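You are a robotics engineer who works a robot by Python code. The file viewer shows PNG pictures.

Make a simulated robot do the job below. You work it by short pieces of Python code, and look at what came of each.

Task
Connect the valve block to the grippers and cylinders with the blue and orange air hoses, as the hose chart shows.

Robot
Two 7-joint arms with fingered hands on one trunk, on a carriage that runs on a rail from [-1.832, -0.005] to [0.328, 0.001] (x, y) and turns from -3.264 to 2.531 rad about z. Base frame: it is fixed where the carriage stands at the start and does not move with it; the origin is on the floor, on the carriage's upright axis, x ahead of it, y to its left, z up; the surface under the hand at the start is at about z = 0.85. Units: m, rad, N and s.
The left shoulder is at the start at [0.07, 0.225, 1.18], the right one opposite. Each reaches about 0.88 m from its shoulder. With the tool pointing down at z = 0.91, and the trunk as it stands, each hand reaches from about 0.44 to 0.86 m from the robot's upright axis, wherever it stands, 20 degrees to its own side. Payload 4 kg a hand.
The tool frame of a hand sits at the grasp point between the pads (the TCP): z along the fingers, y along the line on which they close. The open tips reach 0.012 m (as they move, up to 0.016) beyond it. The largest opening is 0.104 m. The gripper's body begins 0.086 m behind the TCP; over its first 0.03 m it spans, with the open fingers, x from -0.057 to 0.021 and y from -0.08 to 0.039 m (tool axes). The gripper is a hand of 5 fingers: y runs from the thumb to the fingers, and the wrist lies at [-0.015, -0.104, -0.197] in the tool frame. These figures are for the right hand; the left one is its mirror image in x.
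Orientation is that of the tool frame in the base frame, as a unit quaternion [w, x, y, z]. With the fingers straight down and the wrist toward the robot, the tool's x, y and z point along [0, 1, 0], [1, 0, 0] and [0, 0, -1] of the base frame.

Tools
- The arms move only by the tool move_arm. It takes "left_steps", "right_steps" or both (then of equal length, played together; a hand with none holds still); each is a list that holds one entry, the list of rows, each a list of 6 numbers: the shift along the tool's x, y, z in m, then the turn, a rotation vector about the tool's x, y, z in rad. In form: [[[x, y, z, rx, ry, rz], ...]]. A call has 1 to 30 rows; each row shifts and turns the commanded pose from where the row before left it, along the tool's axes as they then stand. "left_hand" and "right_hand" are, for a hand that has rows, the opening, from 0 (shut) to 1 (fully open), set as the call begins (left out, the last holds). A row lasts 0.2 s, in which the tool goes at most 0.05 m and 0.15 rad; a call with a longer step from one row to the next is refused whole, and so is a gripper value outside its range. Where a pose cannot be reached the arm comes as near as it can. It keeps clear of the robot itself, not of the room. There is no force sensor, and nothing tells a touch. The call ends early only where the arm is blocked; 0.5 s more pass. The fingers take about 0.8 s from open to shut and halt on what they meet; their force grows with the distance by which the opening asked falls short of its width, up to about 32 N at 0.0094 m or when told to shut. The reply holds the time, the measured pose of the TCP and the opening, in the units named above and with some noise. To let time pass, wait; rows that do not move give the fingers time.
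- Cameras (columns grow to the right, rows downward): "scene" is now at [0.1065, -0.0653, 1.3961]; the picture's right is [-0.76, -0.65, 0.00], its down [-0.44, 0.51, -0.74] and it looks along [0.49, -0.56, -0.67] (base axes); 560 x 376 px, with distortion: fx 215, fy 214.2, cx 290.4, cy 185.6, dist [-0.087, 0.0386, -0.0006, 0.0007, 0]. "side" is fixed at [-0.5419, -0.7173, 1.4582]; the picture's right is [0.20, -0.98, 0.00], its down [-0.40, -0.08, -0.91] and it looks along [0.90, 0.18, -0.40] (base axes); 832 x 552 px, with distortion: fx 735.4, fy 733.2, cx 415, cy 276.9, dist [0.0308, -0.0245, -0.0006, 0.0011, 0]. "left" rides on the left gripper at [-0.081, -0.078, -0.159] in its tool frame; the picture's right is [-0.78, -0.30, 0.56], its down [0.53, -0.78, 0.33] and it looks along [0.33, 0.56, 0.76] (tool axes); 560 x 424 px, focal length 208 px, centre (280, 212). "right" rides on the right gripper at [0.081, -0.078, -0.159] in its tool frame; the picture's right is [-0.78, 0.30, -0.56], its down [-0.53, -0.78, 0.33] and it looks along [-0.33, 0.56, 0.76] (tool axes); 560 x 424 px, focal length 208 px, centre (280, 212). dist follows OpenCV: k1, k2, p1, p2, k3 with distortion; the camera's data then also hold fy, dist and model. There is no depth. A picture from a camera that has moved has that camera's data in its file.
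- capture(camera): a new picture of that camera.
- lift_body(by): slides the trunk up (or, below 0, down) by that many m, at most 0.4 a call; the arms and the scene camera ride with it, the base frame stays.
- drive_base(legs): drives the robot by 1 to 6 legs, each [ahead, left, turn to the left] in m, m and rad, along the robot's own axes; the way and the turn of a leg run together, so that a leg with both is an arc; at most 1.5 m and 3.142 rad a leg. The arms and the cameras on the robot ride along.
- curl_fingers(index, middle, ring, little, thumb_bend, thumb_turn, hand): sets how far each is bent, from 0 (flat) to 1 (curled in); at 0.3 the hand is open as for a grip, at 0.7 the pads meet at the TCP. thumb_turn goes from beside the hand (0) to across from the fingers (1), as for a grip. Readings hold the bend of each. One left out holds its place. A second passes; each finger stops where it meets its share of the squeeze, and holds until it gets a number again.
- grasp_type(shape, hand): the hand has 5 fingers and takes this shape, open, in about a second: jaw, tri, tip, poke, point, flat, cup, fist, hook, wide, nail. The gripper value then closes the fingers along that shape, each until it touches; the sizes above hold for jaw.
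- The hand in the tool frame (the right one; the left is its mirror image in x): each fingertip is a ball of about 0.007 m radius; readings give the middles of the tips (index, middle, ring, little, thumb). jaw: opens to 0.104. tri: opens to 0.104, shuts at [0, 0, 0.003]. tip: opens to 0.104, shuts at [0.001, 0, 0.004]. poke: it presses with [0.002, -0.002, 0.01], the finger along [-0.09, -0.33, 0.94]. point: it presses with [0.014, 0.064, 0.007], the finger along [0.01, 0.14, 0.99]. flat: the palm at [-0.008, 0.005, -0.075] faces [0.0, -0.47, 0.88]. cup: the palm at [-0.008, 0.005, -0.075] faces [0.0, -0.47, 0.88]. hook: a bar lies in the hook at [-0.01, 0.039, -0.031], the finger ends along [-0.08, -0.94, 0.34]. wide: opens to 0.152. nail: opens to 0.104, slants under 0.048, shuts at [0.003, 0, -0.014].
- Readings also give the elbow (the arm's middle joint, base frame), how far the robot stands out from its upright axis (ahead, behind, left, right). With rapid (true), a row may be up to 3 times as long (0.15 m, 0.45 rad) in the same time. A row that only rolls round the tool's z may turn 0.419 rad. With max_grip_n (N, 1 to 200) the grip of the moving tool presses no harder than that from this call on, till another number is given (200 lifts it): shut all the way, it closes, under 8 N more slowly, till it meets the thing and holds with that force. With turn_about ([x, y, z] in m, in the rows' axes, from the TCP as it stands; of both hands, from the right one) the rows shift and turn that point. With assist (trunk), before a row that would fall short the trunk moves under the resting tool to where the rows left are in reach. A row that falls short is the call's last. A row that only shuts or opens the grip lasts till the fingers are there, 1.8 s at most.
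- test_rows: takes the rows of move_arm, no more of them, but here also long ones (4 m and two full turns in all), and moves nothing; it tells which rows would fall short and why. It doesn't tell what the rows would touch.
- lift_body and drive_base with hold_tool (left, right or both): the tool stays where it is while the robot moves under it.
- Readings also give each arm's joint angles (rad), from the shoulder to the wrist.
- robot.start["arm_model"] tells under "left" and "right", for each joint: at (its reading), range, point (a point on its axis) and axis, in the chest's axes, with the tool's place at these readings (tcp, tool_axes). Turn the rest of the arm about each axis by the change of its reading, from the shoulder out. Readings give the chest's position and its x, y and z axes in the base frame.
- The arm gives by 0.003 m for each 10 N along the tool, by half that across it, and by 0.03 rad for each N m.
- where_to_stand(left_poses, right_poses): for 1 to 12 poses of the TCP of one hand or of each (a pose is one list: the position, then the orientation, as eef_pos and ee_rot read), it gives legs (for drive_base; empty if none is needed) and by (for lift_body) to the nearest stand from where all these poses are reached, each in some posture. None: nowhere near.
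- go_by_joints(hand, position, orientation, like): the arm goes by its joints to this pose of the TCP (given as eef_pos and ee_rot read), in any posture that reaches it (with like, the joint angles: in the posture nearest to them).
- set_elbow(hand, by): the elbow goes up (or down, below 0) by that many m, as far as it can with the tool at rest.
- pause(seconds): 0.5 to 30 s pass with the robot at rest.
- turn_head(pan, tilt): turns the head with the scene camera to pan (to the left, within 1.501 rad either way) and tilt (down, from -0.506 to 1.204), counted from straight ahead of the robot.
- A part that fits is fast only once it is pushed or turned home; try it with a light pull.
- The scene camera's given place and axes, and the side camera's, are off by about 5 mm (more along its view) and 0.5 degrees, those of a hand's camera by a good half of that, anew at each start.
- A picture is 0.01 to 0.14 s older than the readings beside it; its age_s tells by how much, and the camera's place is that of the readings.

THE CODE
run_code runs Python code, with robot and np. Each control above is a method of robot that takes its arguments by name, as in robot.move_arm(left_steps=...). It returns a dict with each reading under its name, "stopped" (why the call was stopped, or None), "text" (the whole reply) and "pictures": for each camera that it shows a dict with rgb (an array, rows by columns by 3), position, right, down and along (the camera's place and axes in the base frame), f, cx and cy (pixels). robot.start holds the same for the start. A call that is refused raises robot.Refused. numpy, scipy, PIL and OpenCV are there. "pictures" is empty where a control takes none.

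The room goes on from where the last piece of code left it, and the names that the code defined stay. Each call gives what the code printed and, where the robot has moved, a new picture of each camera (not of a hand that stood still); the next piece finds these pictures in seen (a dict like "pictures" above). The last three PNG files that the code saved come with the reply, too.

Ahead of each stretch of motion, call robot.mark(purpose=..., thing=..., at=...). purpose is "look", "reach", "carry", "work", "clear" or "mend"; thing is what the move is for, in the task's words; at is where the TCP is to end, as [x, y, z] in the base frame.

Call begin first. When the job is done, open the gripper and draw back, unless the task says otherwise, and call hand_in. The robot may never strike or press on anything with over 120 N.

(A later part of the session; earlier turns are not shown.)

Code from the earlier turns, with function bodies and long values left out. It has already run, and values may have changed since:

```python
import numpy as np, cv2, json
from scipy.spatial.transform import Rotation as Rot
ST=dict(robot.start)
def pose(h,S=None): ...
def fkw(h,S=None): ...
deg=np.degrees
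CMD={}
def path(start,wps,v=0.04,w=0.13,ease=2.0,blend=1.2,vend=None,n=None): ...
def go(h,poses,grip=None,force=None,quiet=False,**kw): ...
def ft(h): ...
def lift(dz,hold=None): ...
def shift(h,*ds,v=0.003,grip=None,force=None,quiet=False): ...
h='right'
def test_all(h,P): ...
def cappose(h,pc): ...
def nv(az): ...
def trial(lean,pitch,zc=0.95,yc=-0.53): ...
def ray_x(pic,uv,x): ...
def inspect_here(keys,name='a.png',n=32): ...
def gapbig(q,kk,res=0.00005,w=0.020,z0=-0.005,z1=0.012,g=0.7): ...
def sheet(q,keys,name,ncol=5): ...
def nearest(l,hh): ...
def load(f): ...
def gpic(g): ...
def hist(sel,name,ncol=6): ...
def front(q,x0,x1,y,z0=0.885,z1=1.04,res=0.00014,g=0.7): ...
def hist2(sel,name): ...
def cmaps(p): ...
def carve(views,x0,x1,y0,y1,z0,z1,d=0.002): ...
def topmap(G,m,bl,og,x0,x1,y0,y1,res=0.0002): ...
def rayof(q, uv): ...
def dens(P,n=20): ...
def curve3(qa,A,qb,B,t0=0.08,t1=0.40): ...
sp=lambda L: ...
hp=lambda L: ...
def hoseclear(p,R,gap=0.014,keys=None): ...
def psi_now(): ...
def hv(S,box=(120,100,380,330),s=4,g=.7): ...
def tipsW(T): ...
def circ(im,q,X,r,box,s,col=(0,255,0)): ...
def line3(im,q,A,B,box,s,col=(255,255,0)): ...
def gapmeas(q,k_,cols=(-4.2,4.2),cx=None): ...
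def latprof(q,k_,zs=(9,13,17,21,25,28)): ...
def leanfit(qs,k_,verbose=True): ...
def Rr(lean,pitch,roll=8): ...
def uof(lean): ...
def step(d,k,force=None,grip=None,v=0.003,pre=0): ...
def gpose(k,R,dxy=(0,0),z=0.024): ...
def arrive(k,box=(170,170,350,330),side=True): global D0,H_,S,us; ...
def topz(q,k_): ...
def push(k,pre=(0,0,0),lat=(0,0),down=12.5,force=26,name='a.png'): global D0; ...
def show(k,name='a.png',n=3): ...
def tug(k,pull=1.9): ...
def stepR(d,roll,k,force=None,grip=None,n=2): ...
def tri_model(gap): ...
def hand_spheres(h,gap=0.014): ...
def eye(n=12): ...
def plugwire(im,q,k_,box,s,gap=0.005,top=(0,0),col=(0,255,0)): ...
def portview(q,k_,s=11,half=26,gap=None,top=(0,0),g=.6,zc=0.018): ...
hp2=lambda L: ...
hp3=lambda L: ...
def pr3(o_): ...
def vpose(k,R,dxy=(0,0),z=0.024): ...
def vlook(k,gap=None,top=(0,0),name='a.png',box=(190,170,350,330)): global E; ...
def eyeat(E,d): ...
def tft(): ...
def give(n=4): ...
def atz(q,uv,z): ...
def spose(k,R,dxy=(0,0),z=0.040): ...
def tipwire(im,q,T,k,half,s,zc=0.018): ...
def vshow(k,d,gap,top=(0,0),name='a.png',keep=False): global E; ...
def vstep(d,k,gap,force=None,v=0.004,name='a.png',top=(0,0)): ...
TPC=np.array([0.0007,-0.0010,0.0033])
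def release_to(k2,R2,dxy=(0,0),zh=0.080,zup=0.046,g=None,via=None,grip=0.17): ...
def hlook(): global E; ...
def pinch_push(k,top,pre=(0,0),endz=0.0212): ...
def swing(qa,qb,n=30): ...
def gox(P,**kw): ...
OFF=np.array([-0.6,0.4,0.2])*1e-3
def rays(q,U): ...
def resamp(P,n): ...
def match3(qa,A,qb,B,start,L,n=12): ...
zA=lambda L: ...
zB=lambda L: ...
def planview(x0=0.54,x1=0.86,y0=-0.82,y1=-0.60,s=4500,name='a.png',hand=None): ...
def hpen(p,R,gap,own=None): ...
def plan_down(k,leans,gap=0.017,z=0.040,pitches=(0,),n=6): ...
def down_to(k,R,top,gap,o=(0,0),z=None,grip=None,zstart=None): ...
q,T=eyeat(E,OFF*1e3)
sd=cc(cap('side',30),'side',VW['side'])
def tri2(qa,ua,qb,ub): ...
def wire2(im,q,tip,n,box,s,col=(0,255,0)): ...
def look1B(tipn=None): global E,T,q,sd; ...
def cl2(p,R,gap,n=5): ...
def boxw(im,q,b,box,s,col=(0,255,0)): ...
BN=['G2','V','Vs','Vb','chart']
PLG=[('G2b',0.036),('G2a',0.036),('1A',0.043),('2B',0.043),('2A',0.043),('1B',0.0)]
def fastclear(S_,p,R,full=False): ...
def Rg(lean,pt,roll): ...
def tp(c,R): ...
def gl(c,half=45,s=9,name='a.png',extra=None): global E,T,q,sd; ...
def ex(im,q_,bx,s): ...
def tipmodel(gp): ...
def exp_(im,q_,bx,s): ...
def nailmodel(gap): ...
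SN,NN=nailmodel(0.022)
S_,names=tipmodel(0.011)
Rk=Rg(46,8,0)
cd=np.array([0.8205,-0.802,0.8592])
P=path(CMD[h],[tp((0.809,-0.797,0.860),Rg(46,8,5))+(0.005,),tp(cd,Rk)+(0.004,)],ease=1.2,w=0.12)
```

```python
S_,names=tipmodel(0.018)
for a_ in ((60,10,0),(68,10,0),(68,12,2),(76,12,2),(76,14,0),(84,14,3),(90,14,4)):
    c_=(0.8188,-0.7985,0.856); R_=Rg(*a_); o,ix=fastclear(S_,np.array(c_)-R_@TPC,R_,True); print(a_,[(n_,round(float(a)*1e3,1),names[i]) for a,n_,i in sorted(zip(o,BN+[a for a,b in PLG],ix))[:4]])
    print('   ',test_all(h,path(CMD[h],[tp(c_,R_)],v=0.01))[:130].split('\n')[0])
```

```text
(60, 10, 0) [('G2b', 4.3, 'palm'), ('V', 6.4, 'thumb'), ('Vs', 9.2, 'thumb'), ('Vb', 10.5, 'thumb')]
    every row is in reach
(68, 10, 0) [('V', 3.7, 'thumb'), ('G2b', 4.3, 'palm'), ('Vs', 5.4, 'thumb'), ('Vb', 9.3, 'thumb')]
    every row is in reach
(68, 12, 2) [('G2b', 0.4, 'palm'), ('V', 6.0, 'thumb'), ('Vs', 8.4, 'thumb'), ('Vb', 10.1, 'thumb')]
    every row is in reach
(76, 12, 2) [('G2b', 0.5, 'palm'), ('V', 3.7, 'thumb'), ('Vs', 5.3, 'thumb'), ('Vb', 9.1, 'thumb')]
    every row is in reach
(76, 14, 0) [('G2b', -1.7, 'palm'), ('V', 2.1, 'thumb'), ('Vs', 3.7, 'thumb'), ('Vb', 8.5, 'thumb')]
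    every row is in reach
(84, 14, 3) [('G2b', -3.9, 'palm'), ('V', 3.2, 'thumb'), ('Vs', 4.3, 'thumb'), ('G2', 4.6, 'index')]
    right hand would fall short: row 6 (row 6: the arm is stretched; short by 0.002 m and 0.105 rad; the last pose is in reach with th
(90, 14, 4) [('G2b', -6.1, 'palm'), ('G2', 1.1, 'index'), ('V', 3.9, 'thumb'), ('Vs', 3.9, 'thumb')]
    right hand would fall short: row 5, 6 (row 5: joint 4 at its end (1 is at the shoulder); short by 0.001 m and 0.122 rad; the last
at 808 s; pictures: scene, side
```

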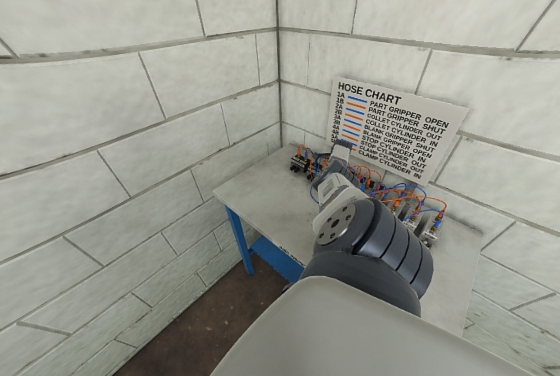

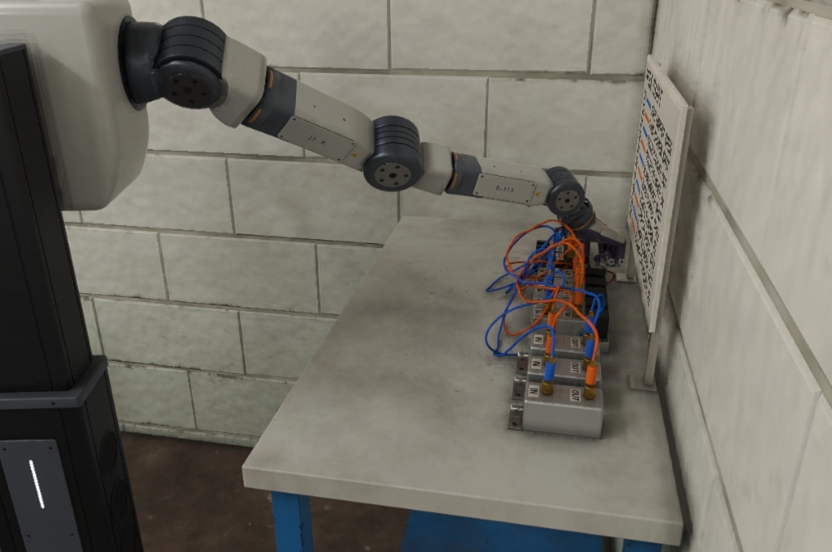

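```python
robot.mark(purpose='mend',thing='fallen 1B plug: pinch its body',at=[0.819,-0.798,0.859])
Rk=Rg(70,9.5,0); cd=np.array([0.8195,-0.7985,0.8555])
P=[CMD[h]]+path(CMD[h],[tp((0.8195,-0.7985,0.8595),Rk)+(0.005,),tp(cd,Rk)+(0.004,)],ease=1,w=0.12)
r=gox(P,grip=0.22); ft(h)
gl((0.82,-0.798,0.86),half=36,s=11,extra=exp_)
```

```text
t=811.1 right at [ 0.8205 -0.7979  0.8635] meas-cmd [-0.4898  1.479   4.8297] [ 0.05 -0.21 -2.06] fk-cmd [0.6 2.  3.5] gap 0.024 q [0.536, 1.023, 1.623, 0.188, -0.105, -0.735, -1.112] elbow [0.601, -0.4727, 1.1725] chest z 1.3105
 tips idx [-0.6 18.   4. ] mid [ -8.3  -4.5 -46.9] thumb [ -0.6 -19.1   3.1] bend [0.61, 0.93, 0.95, 0.96, 0.61, 1.0]
 tips [[0.8369, -0.8063, 0.859], [0.8021, -0.7935, 0.8599]] give [0.6 1.4 4. ]
at 811 s; pictures: scene, right, side, a.png
```

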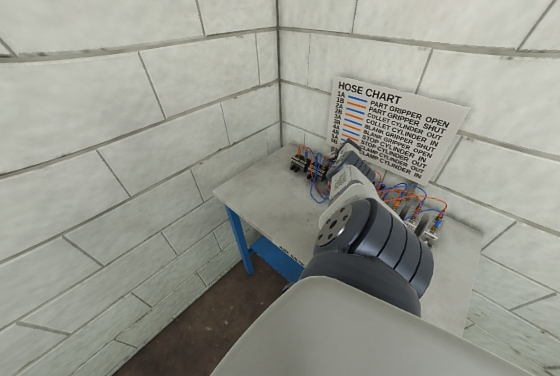

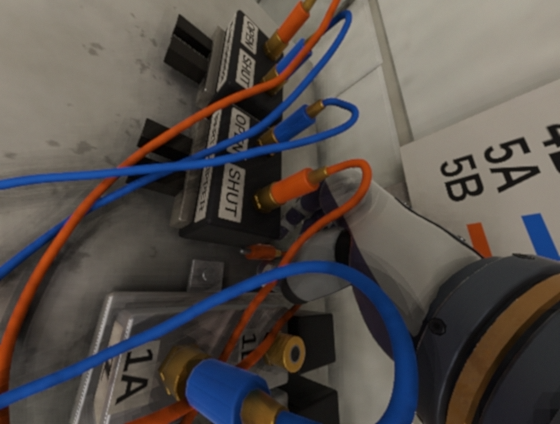

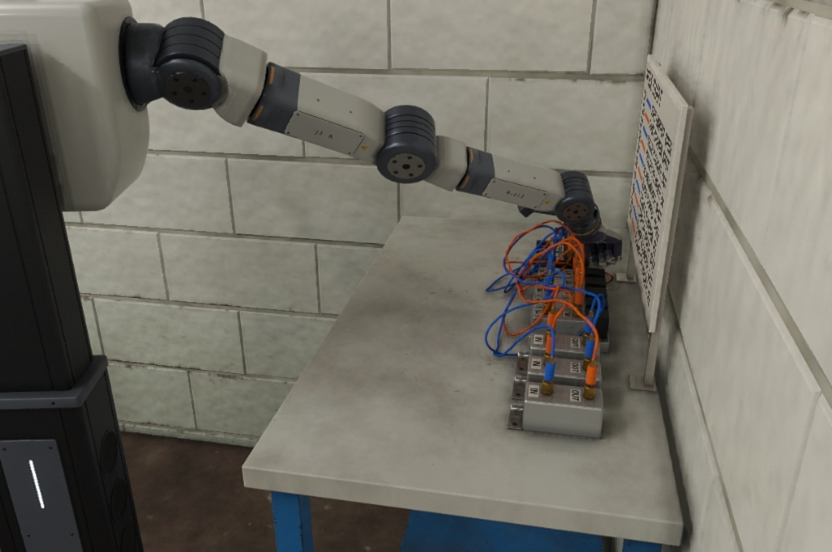

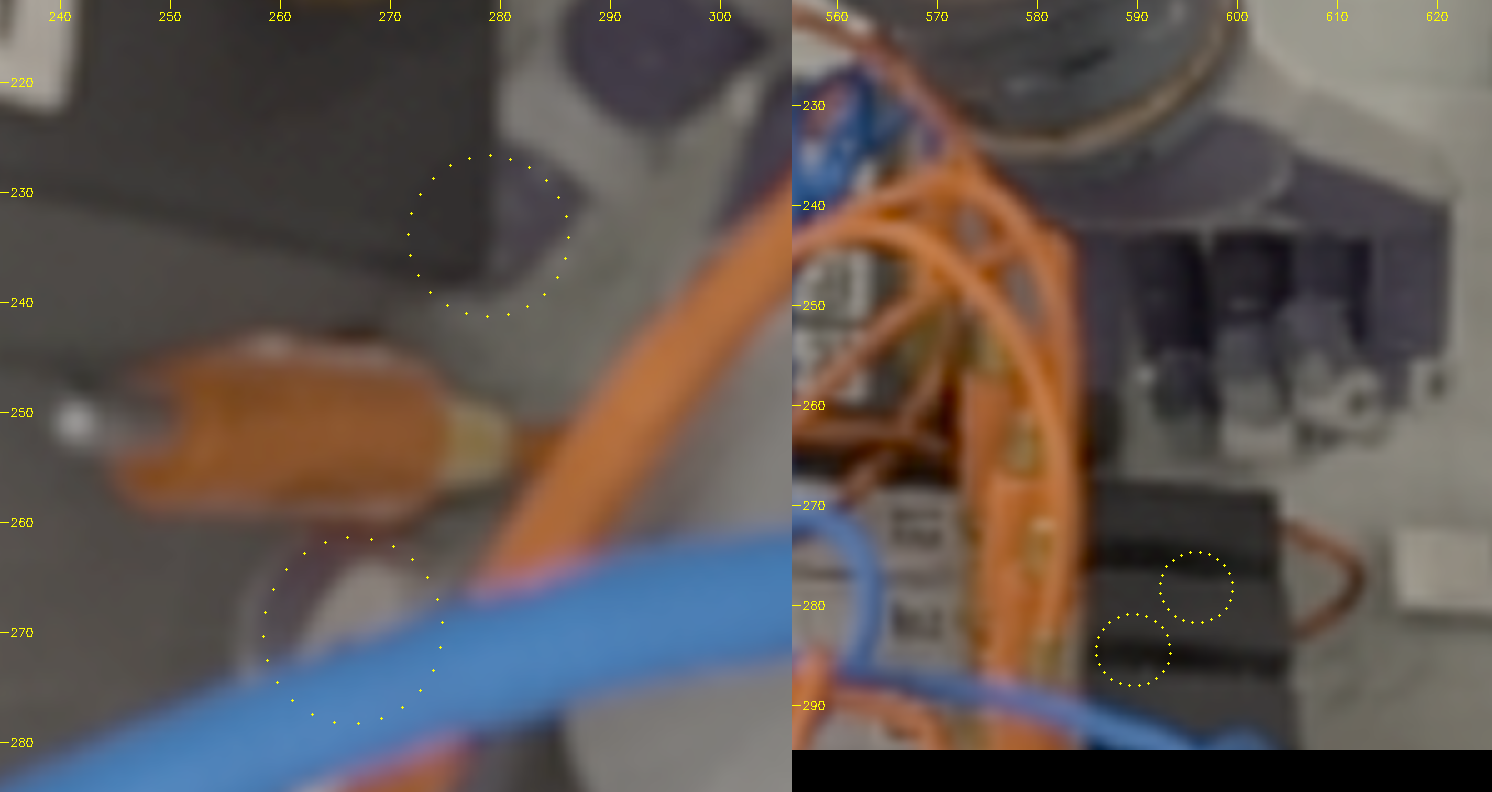

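```python
for nm,uv in (('tail end',(281,253)),('body rear',(271.5,252)),('front',(249,251.3)),('nip',(241,251))):
    print(nm,[atz(q,uv,z).round(4).tolist() for z in (0.8543,0.86)])
print(atz(sd,(588,263),0.855),atz(sd,(588,249),0.855))
q4=q; cm=CMD[h]
lift(-0.07,'right'); print(pose(h)[0],fkw(h)[0],CMD[h][0],ST[h+'_joint angles'],deg(Rot.from_matrix(pose(h)[1]@CMD[h][1].T).as_rotvec()).round(2))
gl((0.82,-0.798,0.86),half=36,s=11,extra=exp_)
```

```text
tail end [[0.8203, -0.8145, 0.8543], [0.8189, -0.8093, 0.86]]
body rear [[0.8193, -0.8024, 0.8543], [0.818, -0.7977, 0.86]]
front [[0.8158, -0.7774, 0.8543], [0.8146, -0.7736, 0.86]]
nip [[0.8148, -0.7695, 0.8543], [0.8136, -0.766, 0.86]]
[ 0.9226 -0.7926  0.855 ] [ 1.0028 -0.7937  0.855 ]
chest [0.3279, 0.0011, 1.2435] [0.328, 0.001, np.float64(0.23542385401623006), 1.2409999999999999]
[ 0.8202 -0.7984  0.8636] [ 0.8216 -0.7995  0.862 ] [ 0.821  -0.7994  0.8587] [0.639, 0.881, 1.538, 0.644, -0.143, -1.052, -1.091] [ 0.14 -0.14 -2.07]
 tips [[0.8369, -0.8063, 0.8589], [0.8009, -0.7938, 0.8609]] give [0.5 0.  3.9]
at 815 s; pictures: scene, left, side, a.png
```

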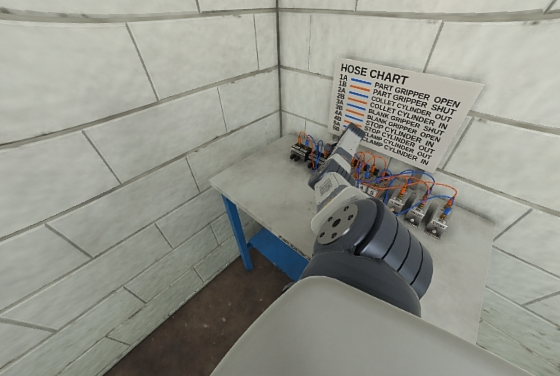

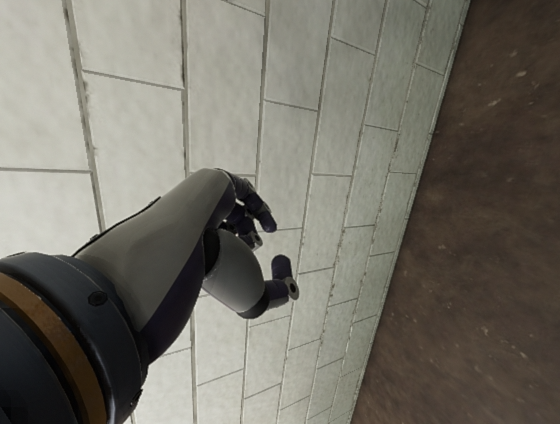

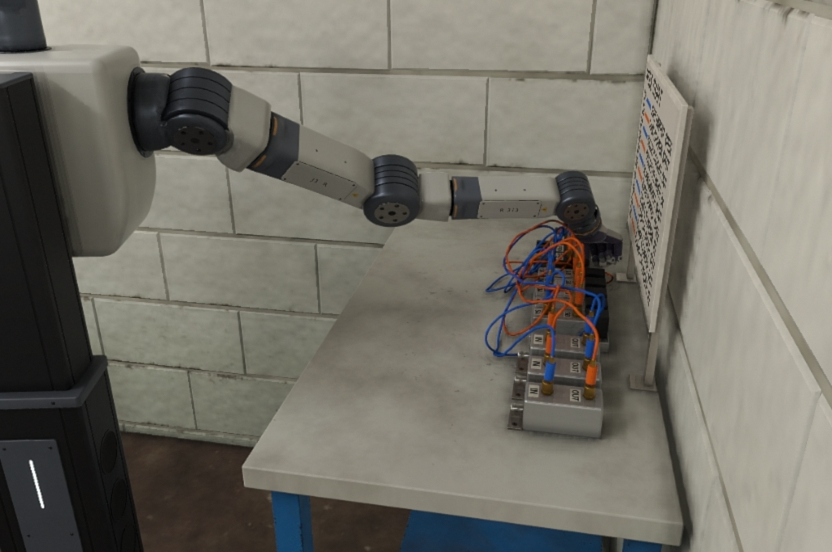

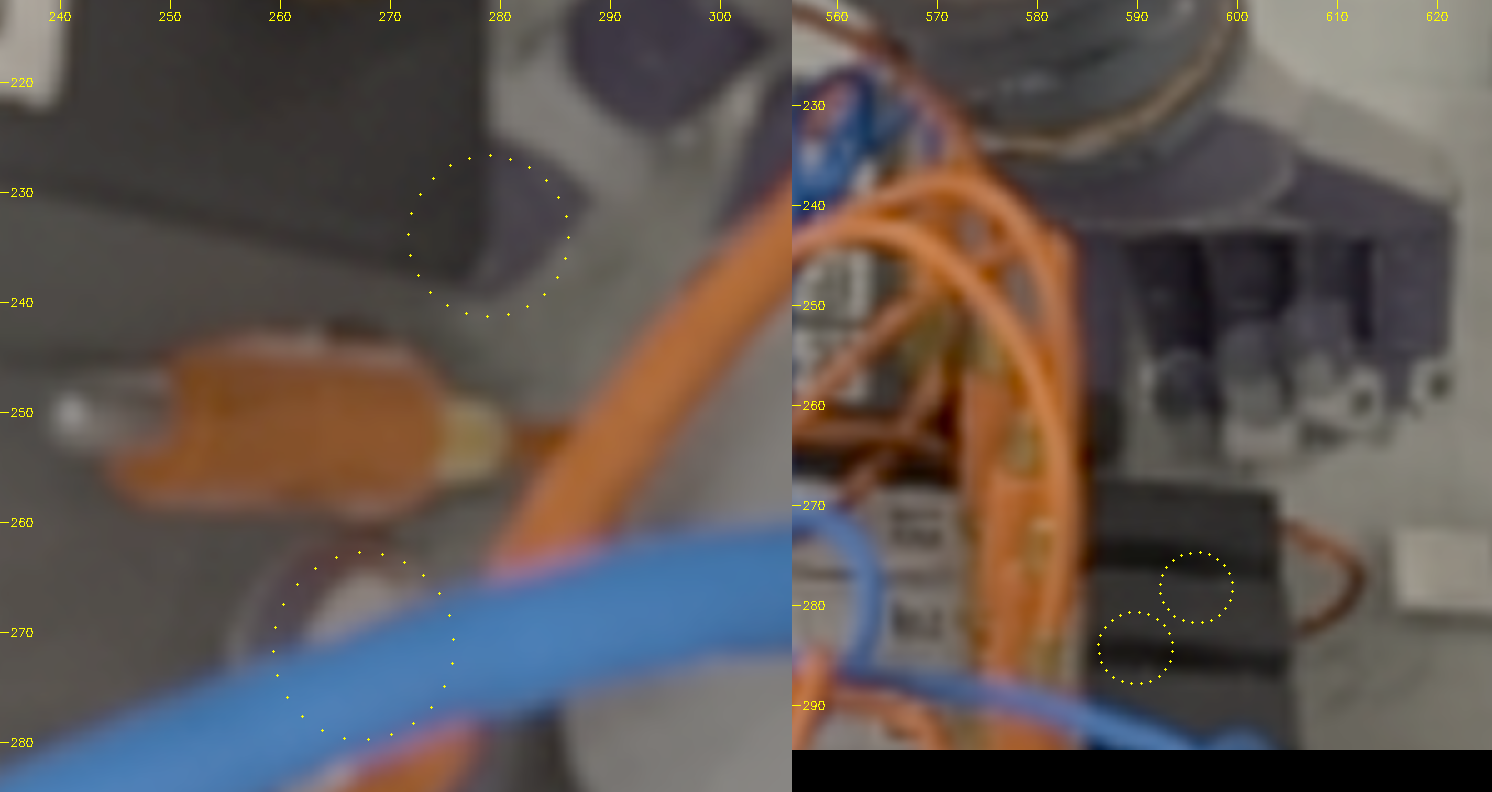

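```python
def avgpose(n=24):
    ps=[];rs=[]
    for i in range(n):
        r=robot.capture(camera=h); pc=r['pictures'][h]; T_=cappose(h,pc); ps.append(T_[0]); rs.append(Rot.from_matrix(T_[1]@CMD[h][1].T).as_rotvec())
    return np.mean(ps,0),np.mean(rs,0),np.std(ps,0)
pm,rm,sp_=avgpose(); print((pm-CMD[h][0])*1e3,deg(rm),sp_*1e3,(pose(h)[0]-CMD[h][0])*1e3,(fkw(h)[0]-CMD[h][0])*1e3)
print(robot.test_rows(right_steps=[[[0,0,0,0,0,0]]])['text']); print((np.array(ST[h+'_fingertips'])@(Rot.from_rotvec(rm).as_matrix()@CMD[h][1]).T+pm).round(4))
```

```text
[-0.9863  1.1248  3.5303] [ 0.0262 -0.1681 -2.0232] [0. 0. 0.] [-0.7898  0.979   4.9297] [ 0.6286 -0.1132  3.3097]
every row is in reach
right fingertips at the last pose, as now bent (base frame): [[0.838, -0.806, 0.857], [0.817, -0.798, 0.909], [0.809, -0.811, 0.92], [0.804, -0.819, 0.928], [0.802, -0.793, 0.858]]
[[ 0.8362 -0.8062  0.8584]
 [ 0.8155 -0.797   0.9098]
 [ 0.8076 -0.8092  0.921 ]
 [ 0.8025 -0.8186  0.9292]
 [ 0.8007 -0.7924  0.8602]]
at 815 s; pictures: scene, side
```

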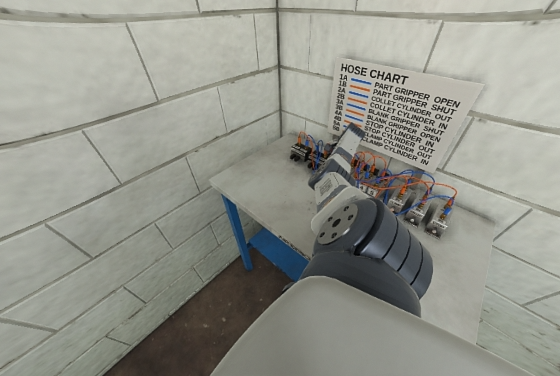

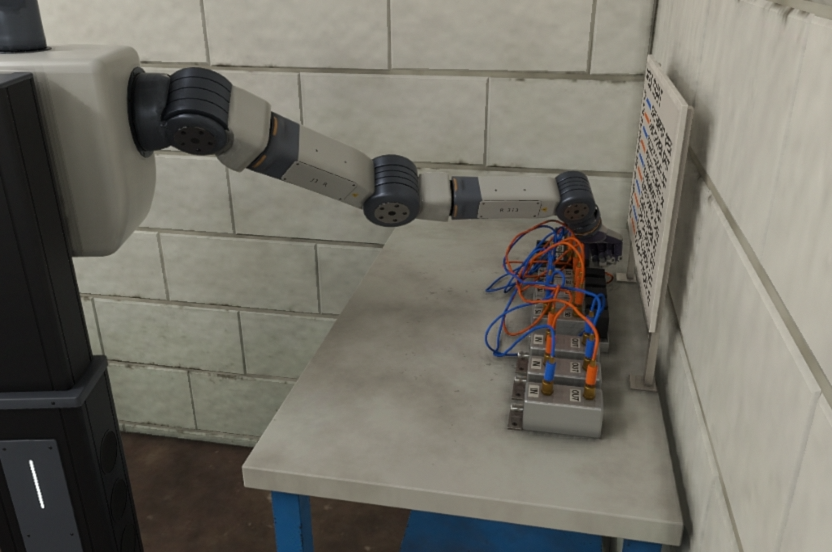

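```python
import re, ast
def truecmd(n=14,apply=True):
    rng=np.random.default_rng(0); A=[];B=[]; f_=np.array(ST[h+'_fingertips'])
    for i in range(n):
        d=rng.uniform(-0.2,0.2,3); t=robot.test_rows(**{h+'_steps':[[list(map(float,d))+[0,0,0]]]})['text']
        m=re.search(r'base frame\): (\[\[.*\]\])',t)
        if m: A+=list(f_+d); B+=ast.literal_eval(m.group(1))
    A=np.array(A);B=np.array(B); R_=Rot.align_vectors(B-B.mean(0),A-A.mean(0))[0].as_matrix(); p_=B.mean(0)-R_@A.mean(0)
    print(len(A),'resid',np.abs(A@R_.T+p_-B).mean().round(5),'true-CMD',((p_-CMD[h][0])*1e3).round(2),deg(Rot.from_matrix(R_@CMD[h][1].T).as_rotvec()).round(2))
    if apply: CMD[h]=(p_,R_)
truecmd(); print(give(0))
```

```text
70 resid 0.00039 true-CMD [0.39 0.26 2.23] [ 0.08 -0.1  -2.16]
(array([ 0.1339, -0.2301,  1.6936]), array([0.7092, 0.5461, 0.81  ]))
at 815 s; pictures: scene, side
```

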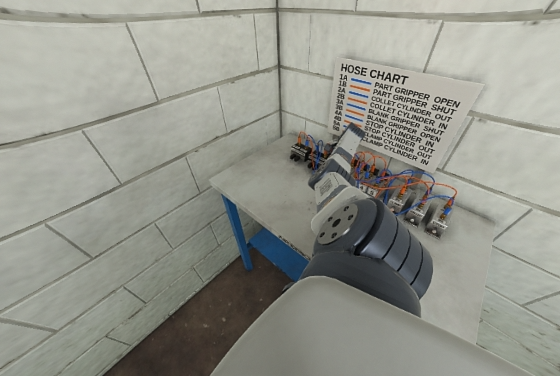

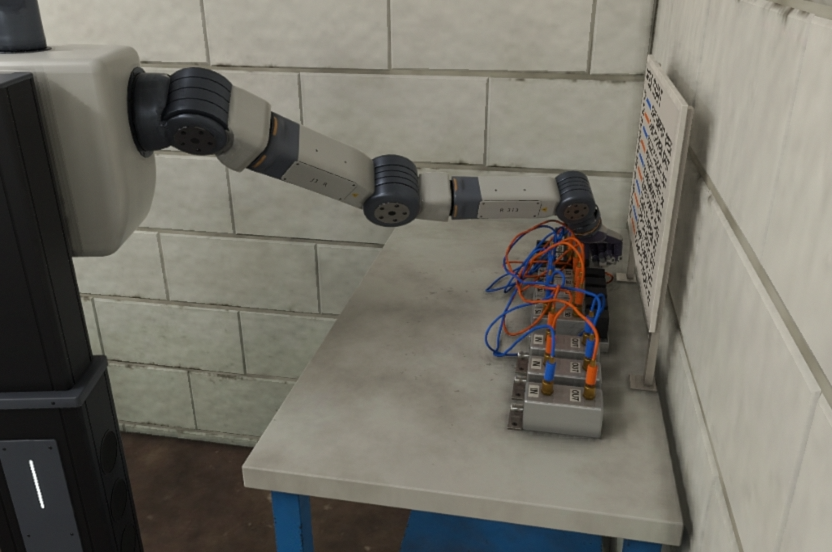

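```python
Rk=Rg(72,7.5,0); cd=np.array([0.8192,-0.7952,0.8548]); o,ix=fastclear(S_,cd-Rk@TPC,Rk,True); print([(n_,round(float(a)*1e3,1),names[i]) for a,n_,i in sorted(zip(o,BN+[a for a,b in PLG],ix))[:4]])
r=gox(path(CMD[h],[tp(cd,Rk)],v=0.003,ease=1)); ft(h)
gl((0.82,-0.795,0.86),half=36,s=11,extra=exp_)
```

```text
[('V', 2.1, 'thumb'), ('Vs', 3.5, 'thumb'), ('G2b', 5.8, 'palm'), ('Vb', 8.6, 'thumb')]
t=815.6 right at [ 0.8202 -0.7967  0.8625] meas-cmd [-0.4697 -0.5406  4.5369] [-0.06 -0.03 -0.03] fk-cmd [-0.  -0.7  3.8] gap 0.0224 q [0.628, 0.934, 1.557, 0.56, -0.101, -1.079, -1.155] elbow [0.6232, -0.4564, 1.0921] chest z 1.2435
 tips idx [-0.6 18.   4. ] mid [ -8.3  -4.5 -46.9] thumb [ -1.1 -18.3   3.4] bend [0.61, 0.93, 0.95, 0.96, 0.62, 1.0]
 tips [[0.8368, -0.8024, 0.8582], [0.8022, -0.7916, 0.8589]] give [ 0.4 -1.   4. ]
at 816 s; pictures: scene, right, side, a.png
```

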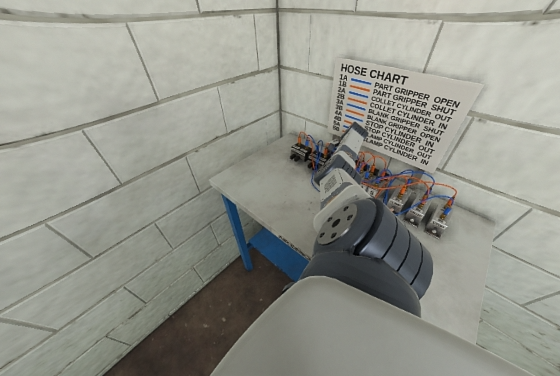

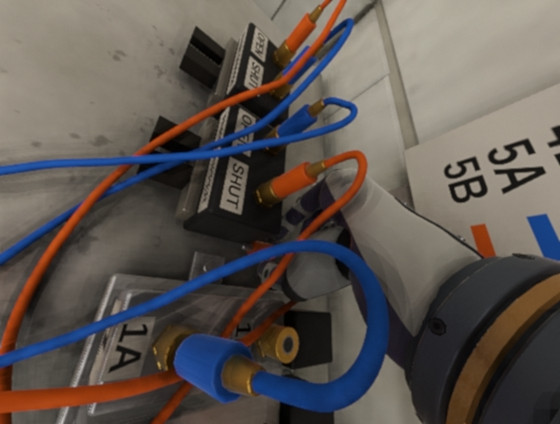

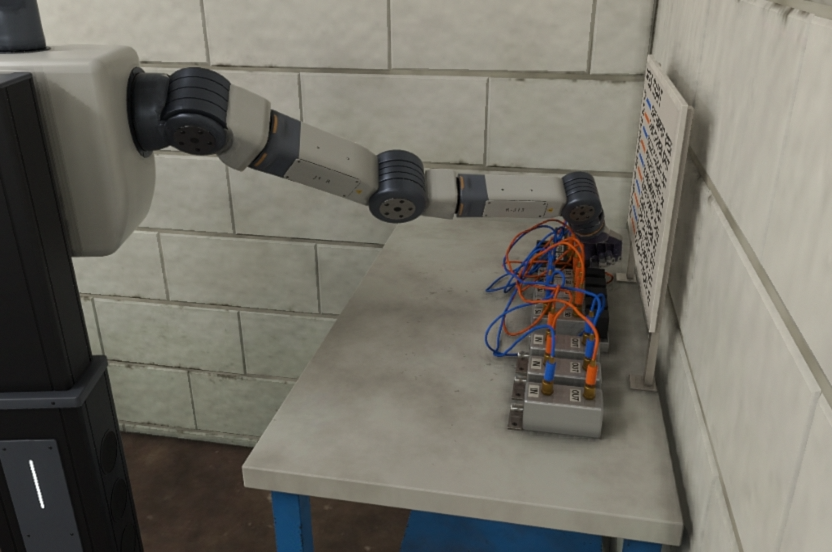

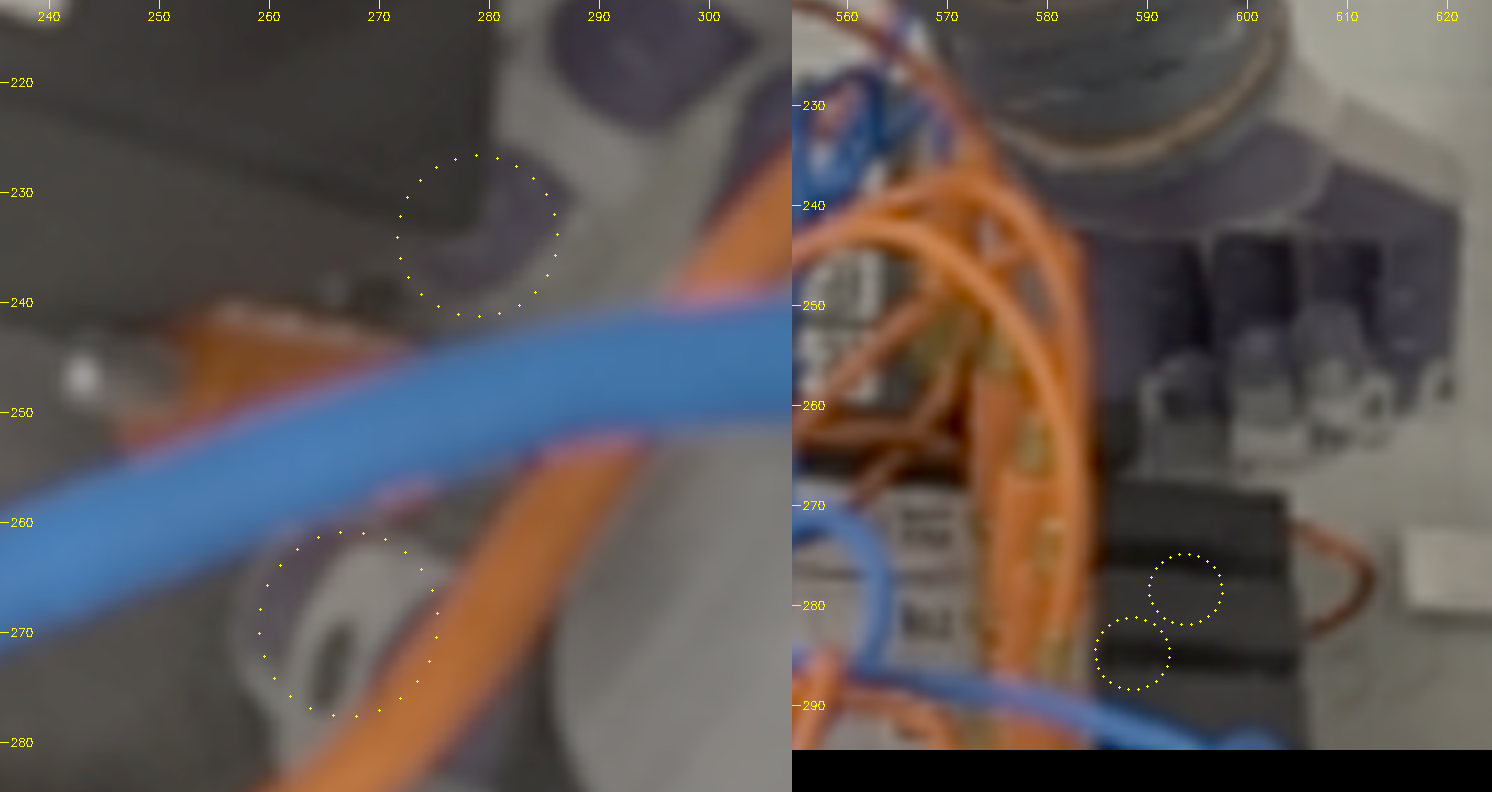

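```python
Rk=Rg(74,7,6); cd=np.array([0.8188,-0.7945,0.8548])
r=gox(path(CMD[h],[tp(cd,Rk)],v=0.003,w=0.06,ease=1),quiet=True); ft(h); print(give(0)[0].round(1))
r=go(h,[CMD[h]]*2,grip=0,force=7,quiet=True); ft(h); print(give(0)[0].round(1))
def tdist(): f_=np.array(ST[h+'_fingertips']); return round(float(np.linalg.norm(f_[0]-f_[4])*1e3),1)
print(tdist(),(tipsW((CMD[h][0]+OFF+give(0)[0]*1e-3,CMD[h][1]))).round(4))
if tdist()>21:
    shift(h,(0,-0.5,4),(0,-2,11),v=0.003,quiet=True); ft(h); print(tdist())
gl((0.82,-0.795,0.865),half=36,s=11,extra=exp_)
```

```text
tips idx [ 0.6 14.4  2.9] mid [ -8.3  -4.5 -46.9] thumb [ -0.4 -19.3   3.4] bend [0.65, 0.93, 0.95, 0.96, 0.61, 1.0]
[-0.2 -0.4  5.4]
 tips idx [1.1 9.  3.2] mid [ -9.7  -3.1 -50.6] thumb [ -0.1 -14.6   2.6] bend [0.69, 0.95, 0.97, 0.99, 0.65, 1.0]
[ 1.4 -1.4  4.9]
23.6 [[ 0.8298 -0.7983  0.8587]
 [ 0.8071 -0.7927  0.8619]]
 tips idx [2.1 4.6 3.3] mid [ -8.4  -4.  -56.3] thumb [ 0.4 -8.6  2. ] bend [0.71, 0.99, 1.0, 1.0, 0.68, 1.0]
13.4
 tips [[0.8245, -0.7968, 0.8659], [0.8117, -0.7945, 0.8688]] give [-0.3  0.5  0.9]
at 820 s; pictures: scene, right, side, a.png
```

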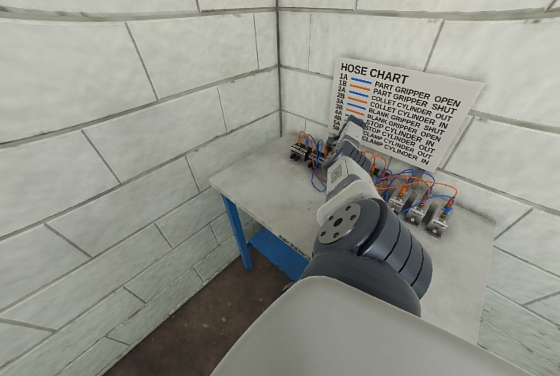

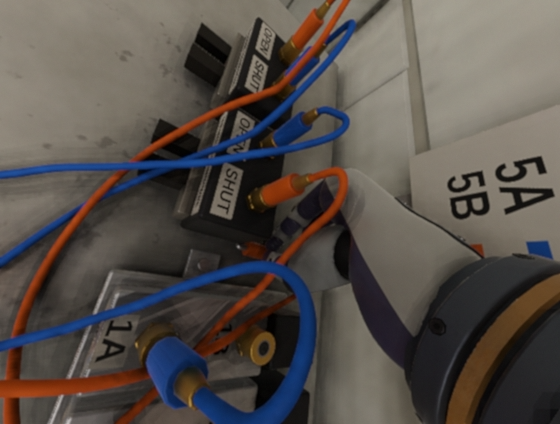

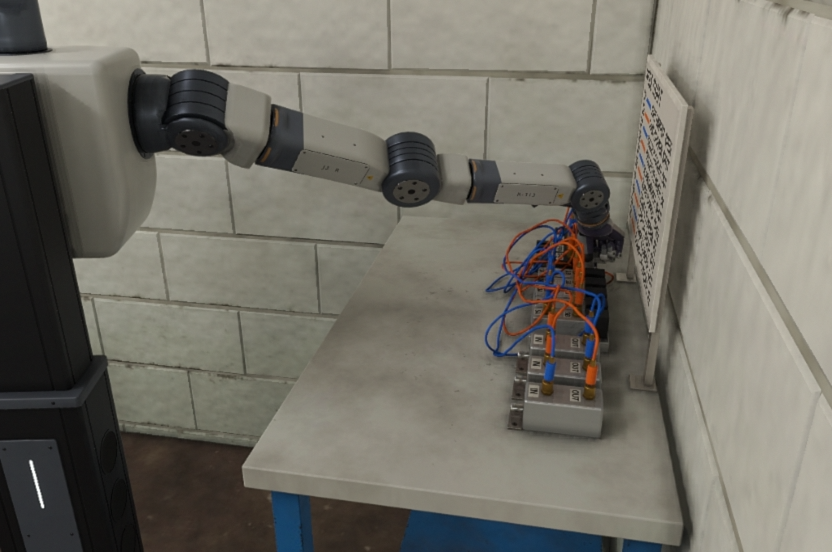

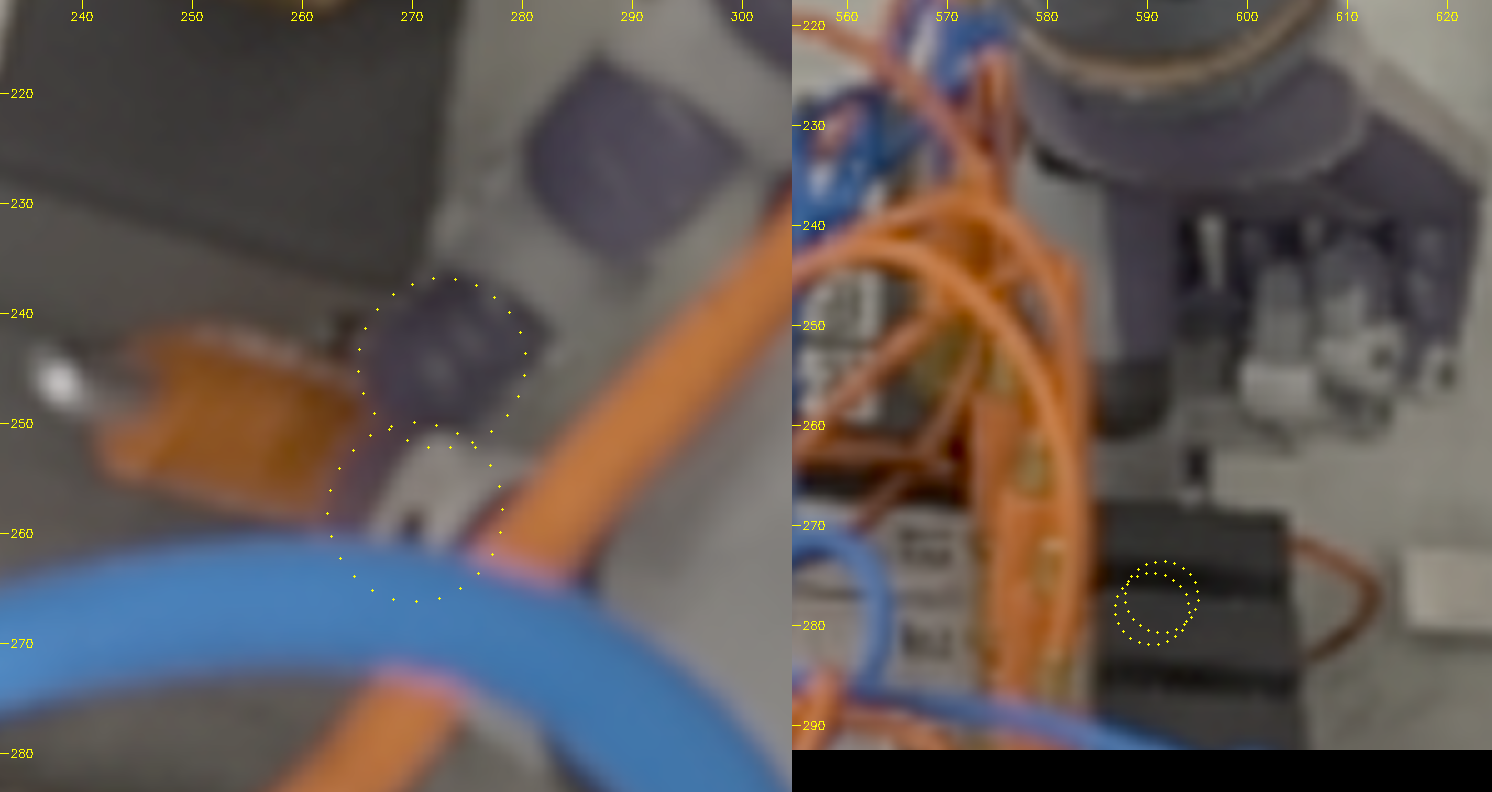

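```python
for nm,uv in (('body',(262,251.3)),('front',(246,248)),('nip',(238,246.3))):
    print(nm,[atz(q,uv,z).round(4).tolist() for z in (0.8543,0.857)])
NPC=np.array([0.0015,0,-0.0135])
for c_ in ((0.832,-0.80),(0.838,-0.802),(0.844,-0.804)):
  for lean in (55,70,85):
    c3=np.r_[c_,0.8555]; best=max([(fastclear(SN,c3-Rg(lean,pt,0)@NPC,Rg(lean,pt,0)),pt) for pt in range(-4,14)]); R_=Rg(lean,best[1],0); o,ix=fastclear(SN,c3-R_@NPC,R_,True)
    print(c_,lean,best[1],[(n_,round(float(a)*1e3,1),NN[i]) for a,n_,i in sorted(zip(o,BN+[a for a,b in PLG],ix))[:3]],test_all(h,path(CMD[h],[(c3-R_@NPC,R_)],v=0.02))[:60].split('\n')[0])
```

```text
body [[0.818, -0.7939, 0.8543], [0.8175, -0.7923, 0.857]]
front [[0.8173, -0.7767, 0.8543], [0.8168, -0.7753, 0.857]]
nip [[0.817, -0.7687, 0.8543], [0.8165, -0.7674, 0.857]]
(0.832, -0.8) 55 5 [('V', 7.4, 'thumb'), ('G2b', 7.5, 'palm'), ('Vb', 7.5, 'thumb')] every row is in reach
(0.832, -0.8) 70 10 [('V', 3.0, 'thumb'), ('Vb', 3.4, 'thumb'), ('G2b', 3.9, 'palm')] every row is in reach
(0.832, -0.8) 85 12 [('Vb', 1.6, 'thumb'), ('G2b', 2.0, 'palm'), ('V', 2.2, 'thumb')] right hand would fall short: row 4 (row 4: joint 4 at its en
(0.838, -0.802) 55 -4 [('V', 9.8, 'thumb'), ('G2', 9.9, 'thumb'), ('Vs', 12.2, 'thumb')] right hand would fall short: row 5 (row 5: joint 4 at its en
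(0.838, -0.802) 70 6 [('V', 8.5, 'thumb'), ('G2b', 8.8, 'palm'), ('Vb', 9.3, 'thumb')] right hand would fall short: row 3 (row 3: joint 4 at its en
(0.838, -0.802) 85 8 [('Vb', 7.6, 'thumb'), ('chart', 8.0, 'palm'), ('Vs', 8.1, 'thumb')] right hand would fall short: row 2, 3 (row 2: joint 4 at its
(0.844, -0.804) 55 -4 [('G2', 8.0, 'thumb'), ('chart', 11.0, 'palm'), ('V', 15.9, 'thumb')] right hand would fall short: row 3, 4, 6 (row 3: joint 4 at 
(0.844, -0.804) 70 5 [('chart', 9.5, 'palm'), ('G2b', 10.2, 'palm'), ('G2', 11.9, 'thumb')] right hand would fall short: row 2, 3 (row 2: the arm is str
(0.844, -0.804) 85 9 [('chart', 7.8, 'palm'), ('G2b', 8.1, 'palm'), ('G2', 11.4, 'index')] right hand would fall short: row 2, 3, 4 (row 2: the arm is
at 820 s; pictures: scene, side
```

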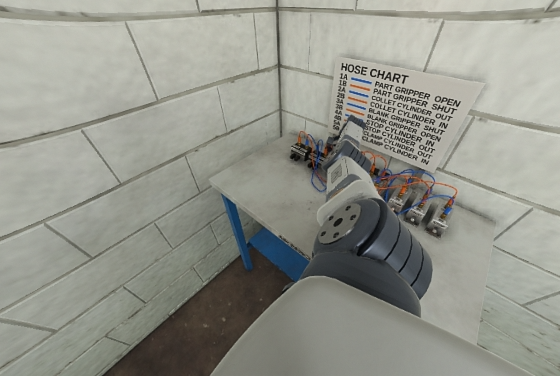

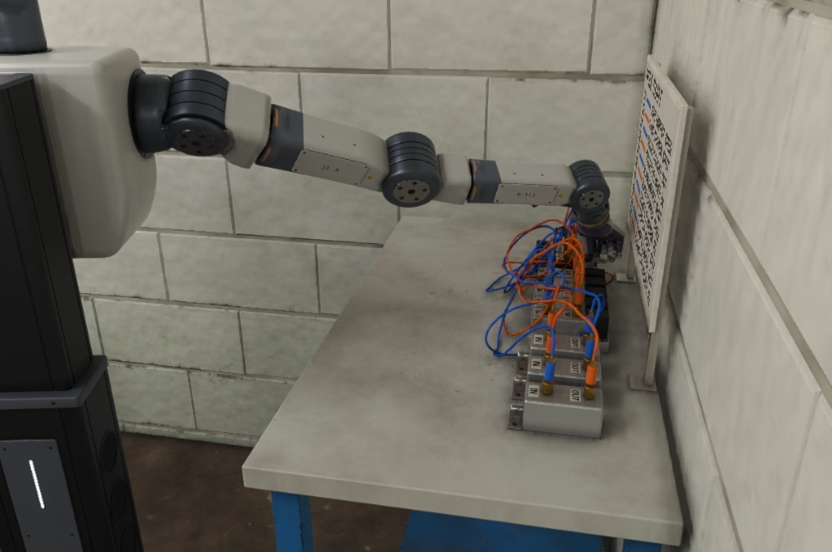

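```python
S_,names=tipmodel(0.011)
W=[tp((0.8178,-0.7875,0.8675),Rg(68,5,1))+(0.005,),tp((0.8178,-0.7875,0.8600),Rg(68,5,1))+(0.004,)]
P1=path(CMD[h],W,ease=1,w=0.1)
P2=path(P1[-1],[tp((0.819,-0.7965,0.8600),Rg(66,7,1))+(0.004,),tp((0.838,-0.796,0.8600),Rg(64,6,1))+(0.005,)],ease=1)
print([round(float(fastclear(S_,a+OFF,b))*1e3,1) for a,b in P1+P2]); t_=test_all(h,P1+P2); print(t_[:200])
if t_.startswith('every row'):
    robot.mark(purpose='mend',thing='fallen 1B plug: slide it to where the nail grip fits',at=[0.838,-0.796,0.863])
    go(h,P1,grip=0.075,force=200,quiet=True); ft(h); print(tdist(),give(0)[0].round(1))
    go(h,P2); ft(h); gl((0.835,-0.798,0.86),half=36,s=11,extra=exp_)
```

```text
[4.6, 6.8, 5.2, 4.7, 4.7, 5.6, 6.4, 7.3, 6.8, 6.4, 6.2, 3.5, 2.5]
every row is in reach
right fingertips at the last pose, as now bent (base frame): [[0.843, -0.797, 0.86], [0.836, -0.798, 0.92], [0.828, -0.812, 0.929], [0.822, -0.821, 0.936], [0.832, -0.794, 0.862]
 tips idx [ 2.  10.8  4.8] mid [ -9.8  -3.  -46.6] thumb [ -0.3 -12.8   3.9] bend [0.67, 0.93, 0.95, 0.96, 0.68, 1.0]
23.7 [-0.1 -0.8  4.6]
t=823.4 right at [ 0.8356 -0.8002  0.8705] meas-cmd [-3.7956 -3.0191  7.3628] [-0.44  0.13  0.03] fk-cmd [-4.  -2.3  8.2] gap 0.0082 q [0.691, 0.958, 1.471, 0.497, -0.194, -1.011, -0.937] elbow [0.631, -0.4572, 1.1044] chest z 1.2417
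 tips idx [ 2.  10.8  4.8] mid [ -9.8  -3.  -46.6] thumb [ -5.2 -12.5   2.8] bend [0.67, 0.93, 0.95, 0.97, 0.67, 1.0]
 tips [[0.8491, -0.8002, 0.8657], [0.8251, -0.7962, 0.8689]] give [-3.3 -3.   7.6]
at 824 s; pictures: scene, right, side, a.png
```

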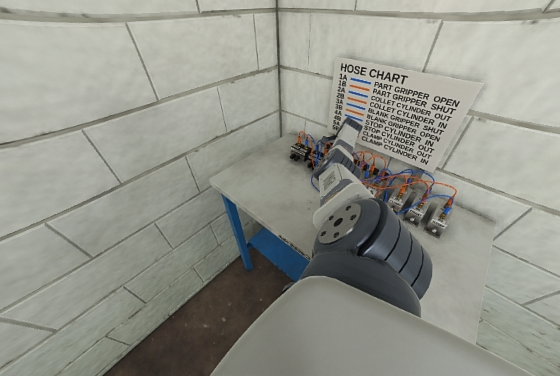

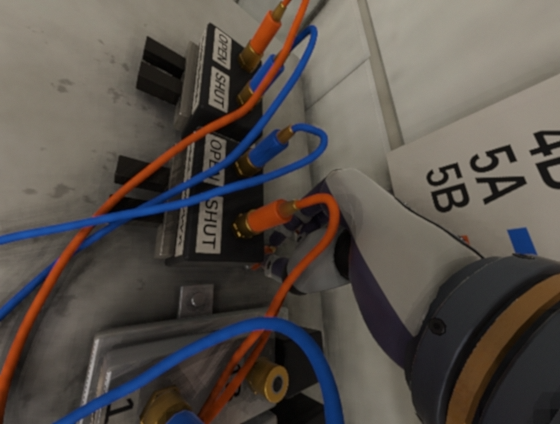

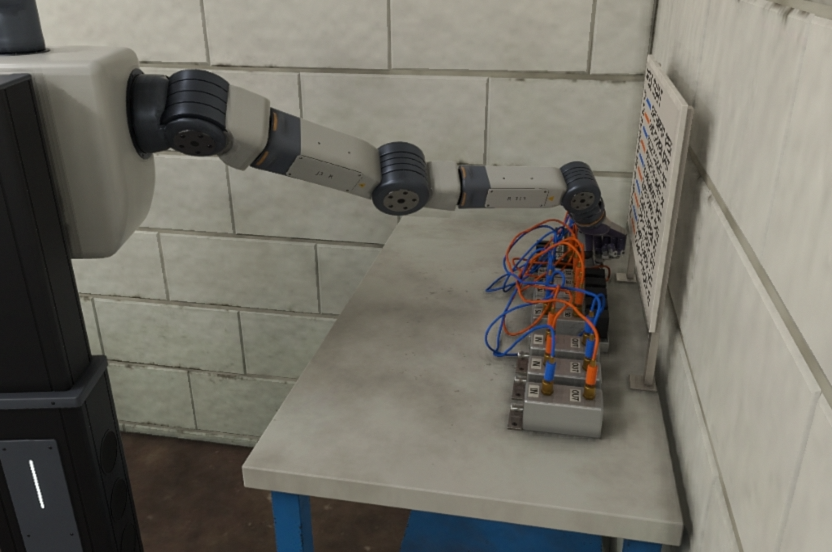

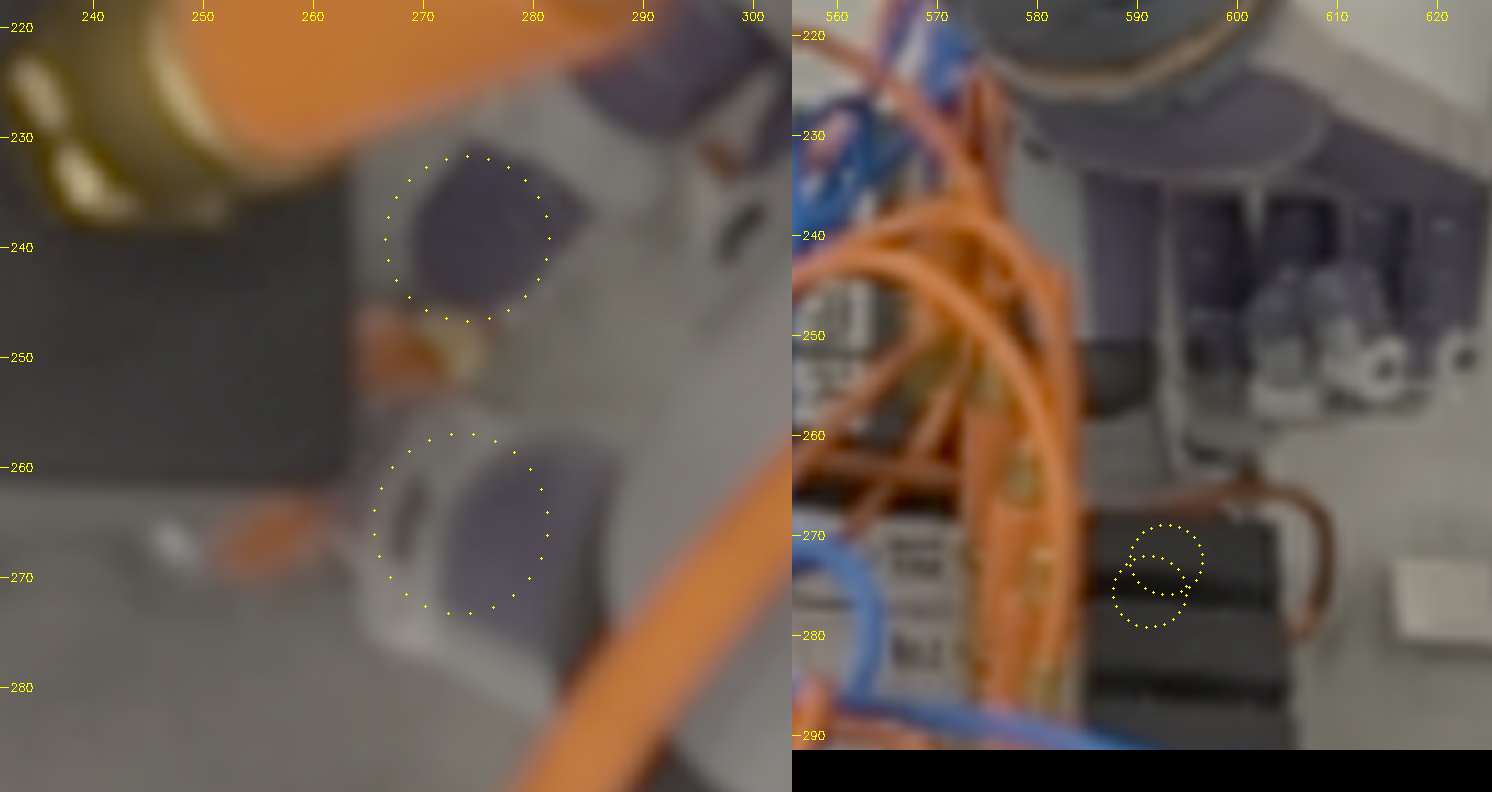

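```python
robot.mark(purpose='mend',thing='fallen 1B plug: lift off to change to the nail grip',at=[0.83,-0.80,0.935])
Rk=Rg(64,7,0)
P=path(CMD[h],[(CMD[h][0]+np.array([-3,-3,9])*1e-3,CMD[h][1],0.005),tp((0.830,-0.799,0.895),Rk)+(0.012,),tp((0.828,-0.796,0.925),Rk)+(0.014,)],ease=1)
print([round(float(fastclear(S_,a+OFF,b))*1e3,1) for a,b in P]); gox(P,grip=0.2); ft(h)
gl((0.83,-0.80,0.86),half=45,s=9,extra=exp_)
```

```text
[3.7, 2.0, -0.8, -0.8, -0.2, 0.7, 1.8, 2.4]
t=826.5 right at [ 0.8299 -0.7966  0.9274] meas-cmd [ 0.5295  0.5014 -0.7607] [ 0.21 -0.24  0.14] fk-cmd [ 0.4 -0.5  0.2] gap 0.0207 q [0.759, 0.888, 1.429, 0.78, -0.213, -1.213, -0.963] elbow [0.65, -0.4394, 1.0981] chest z 1.2413
 tips idx [ 0.3 16.7  4. ] mid [ -9.8  -3.  -46.6] thumb [  0.3 -17.5   2.8] bend [0.62, 0.93, 0.95, 0.96, 0.62, 1.0]
 tips [[0.8437, -0.8042, 0.9239], [0.813, -0.7891, 0.9251]] give [ 1.1 -0.4 -0.5]
at 826 s; pictures: scene, right, side, a.png
```

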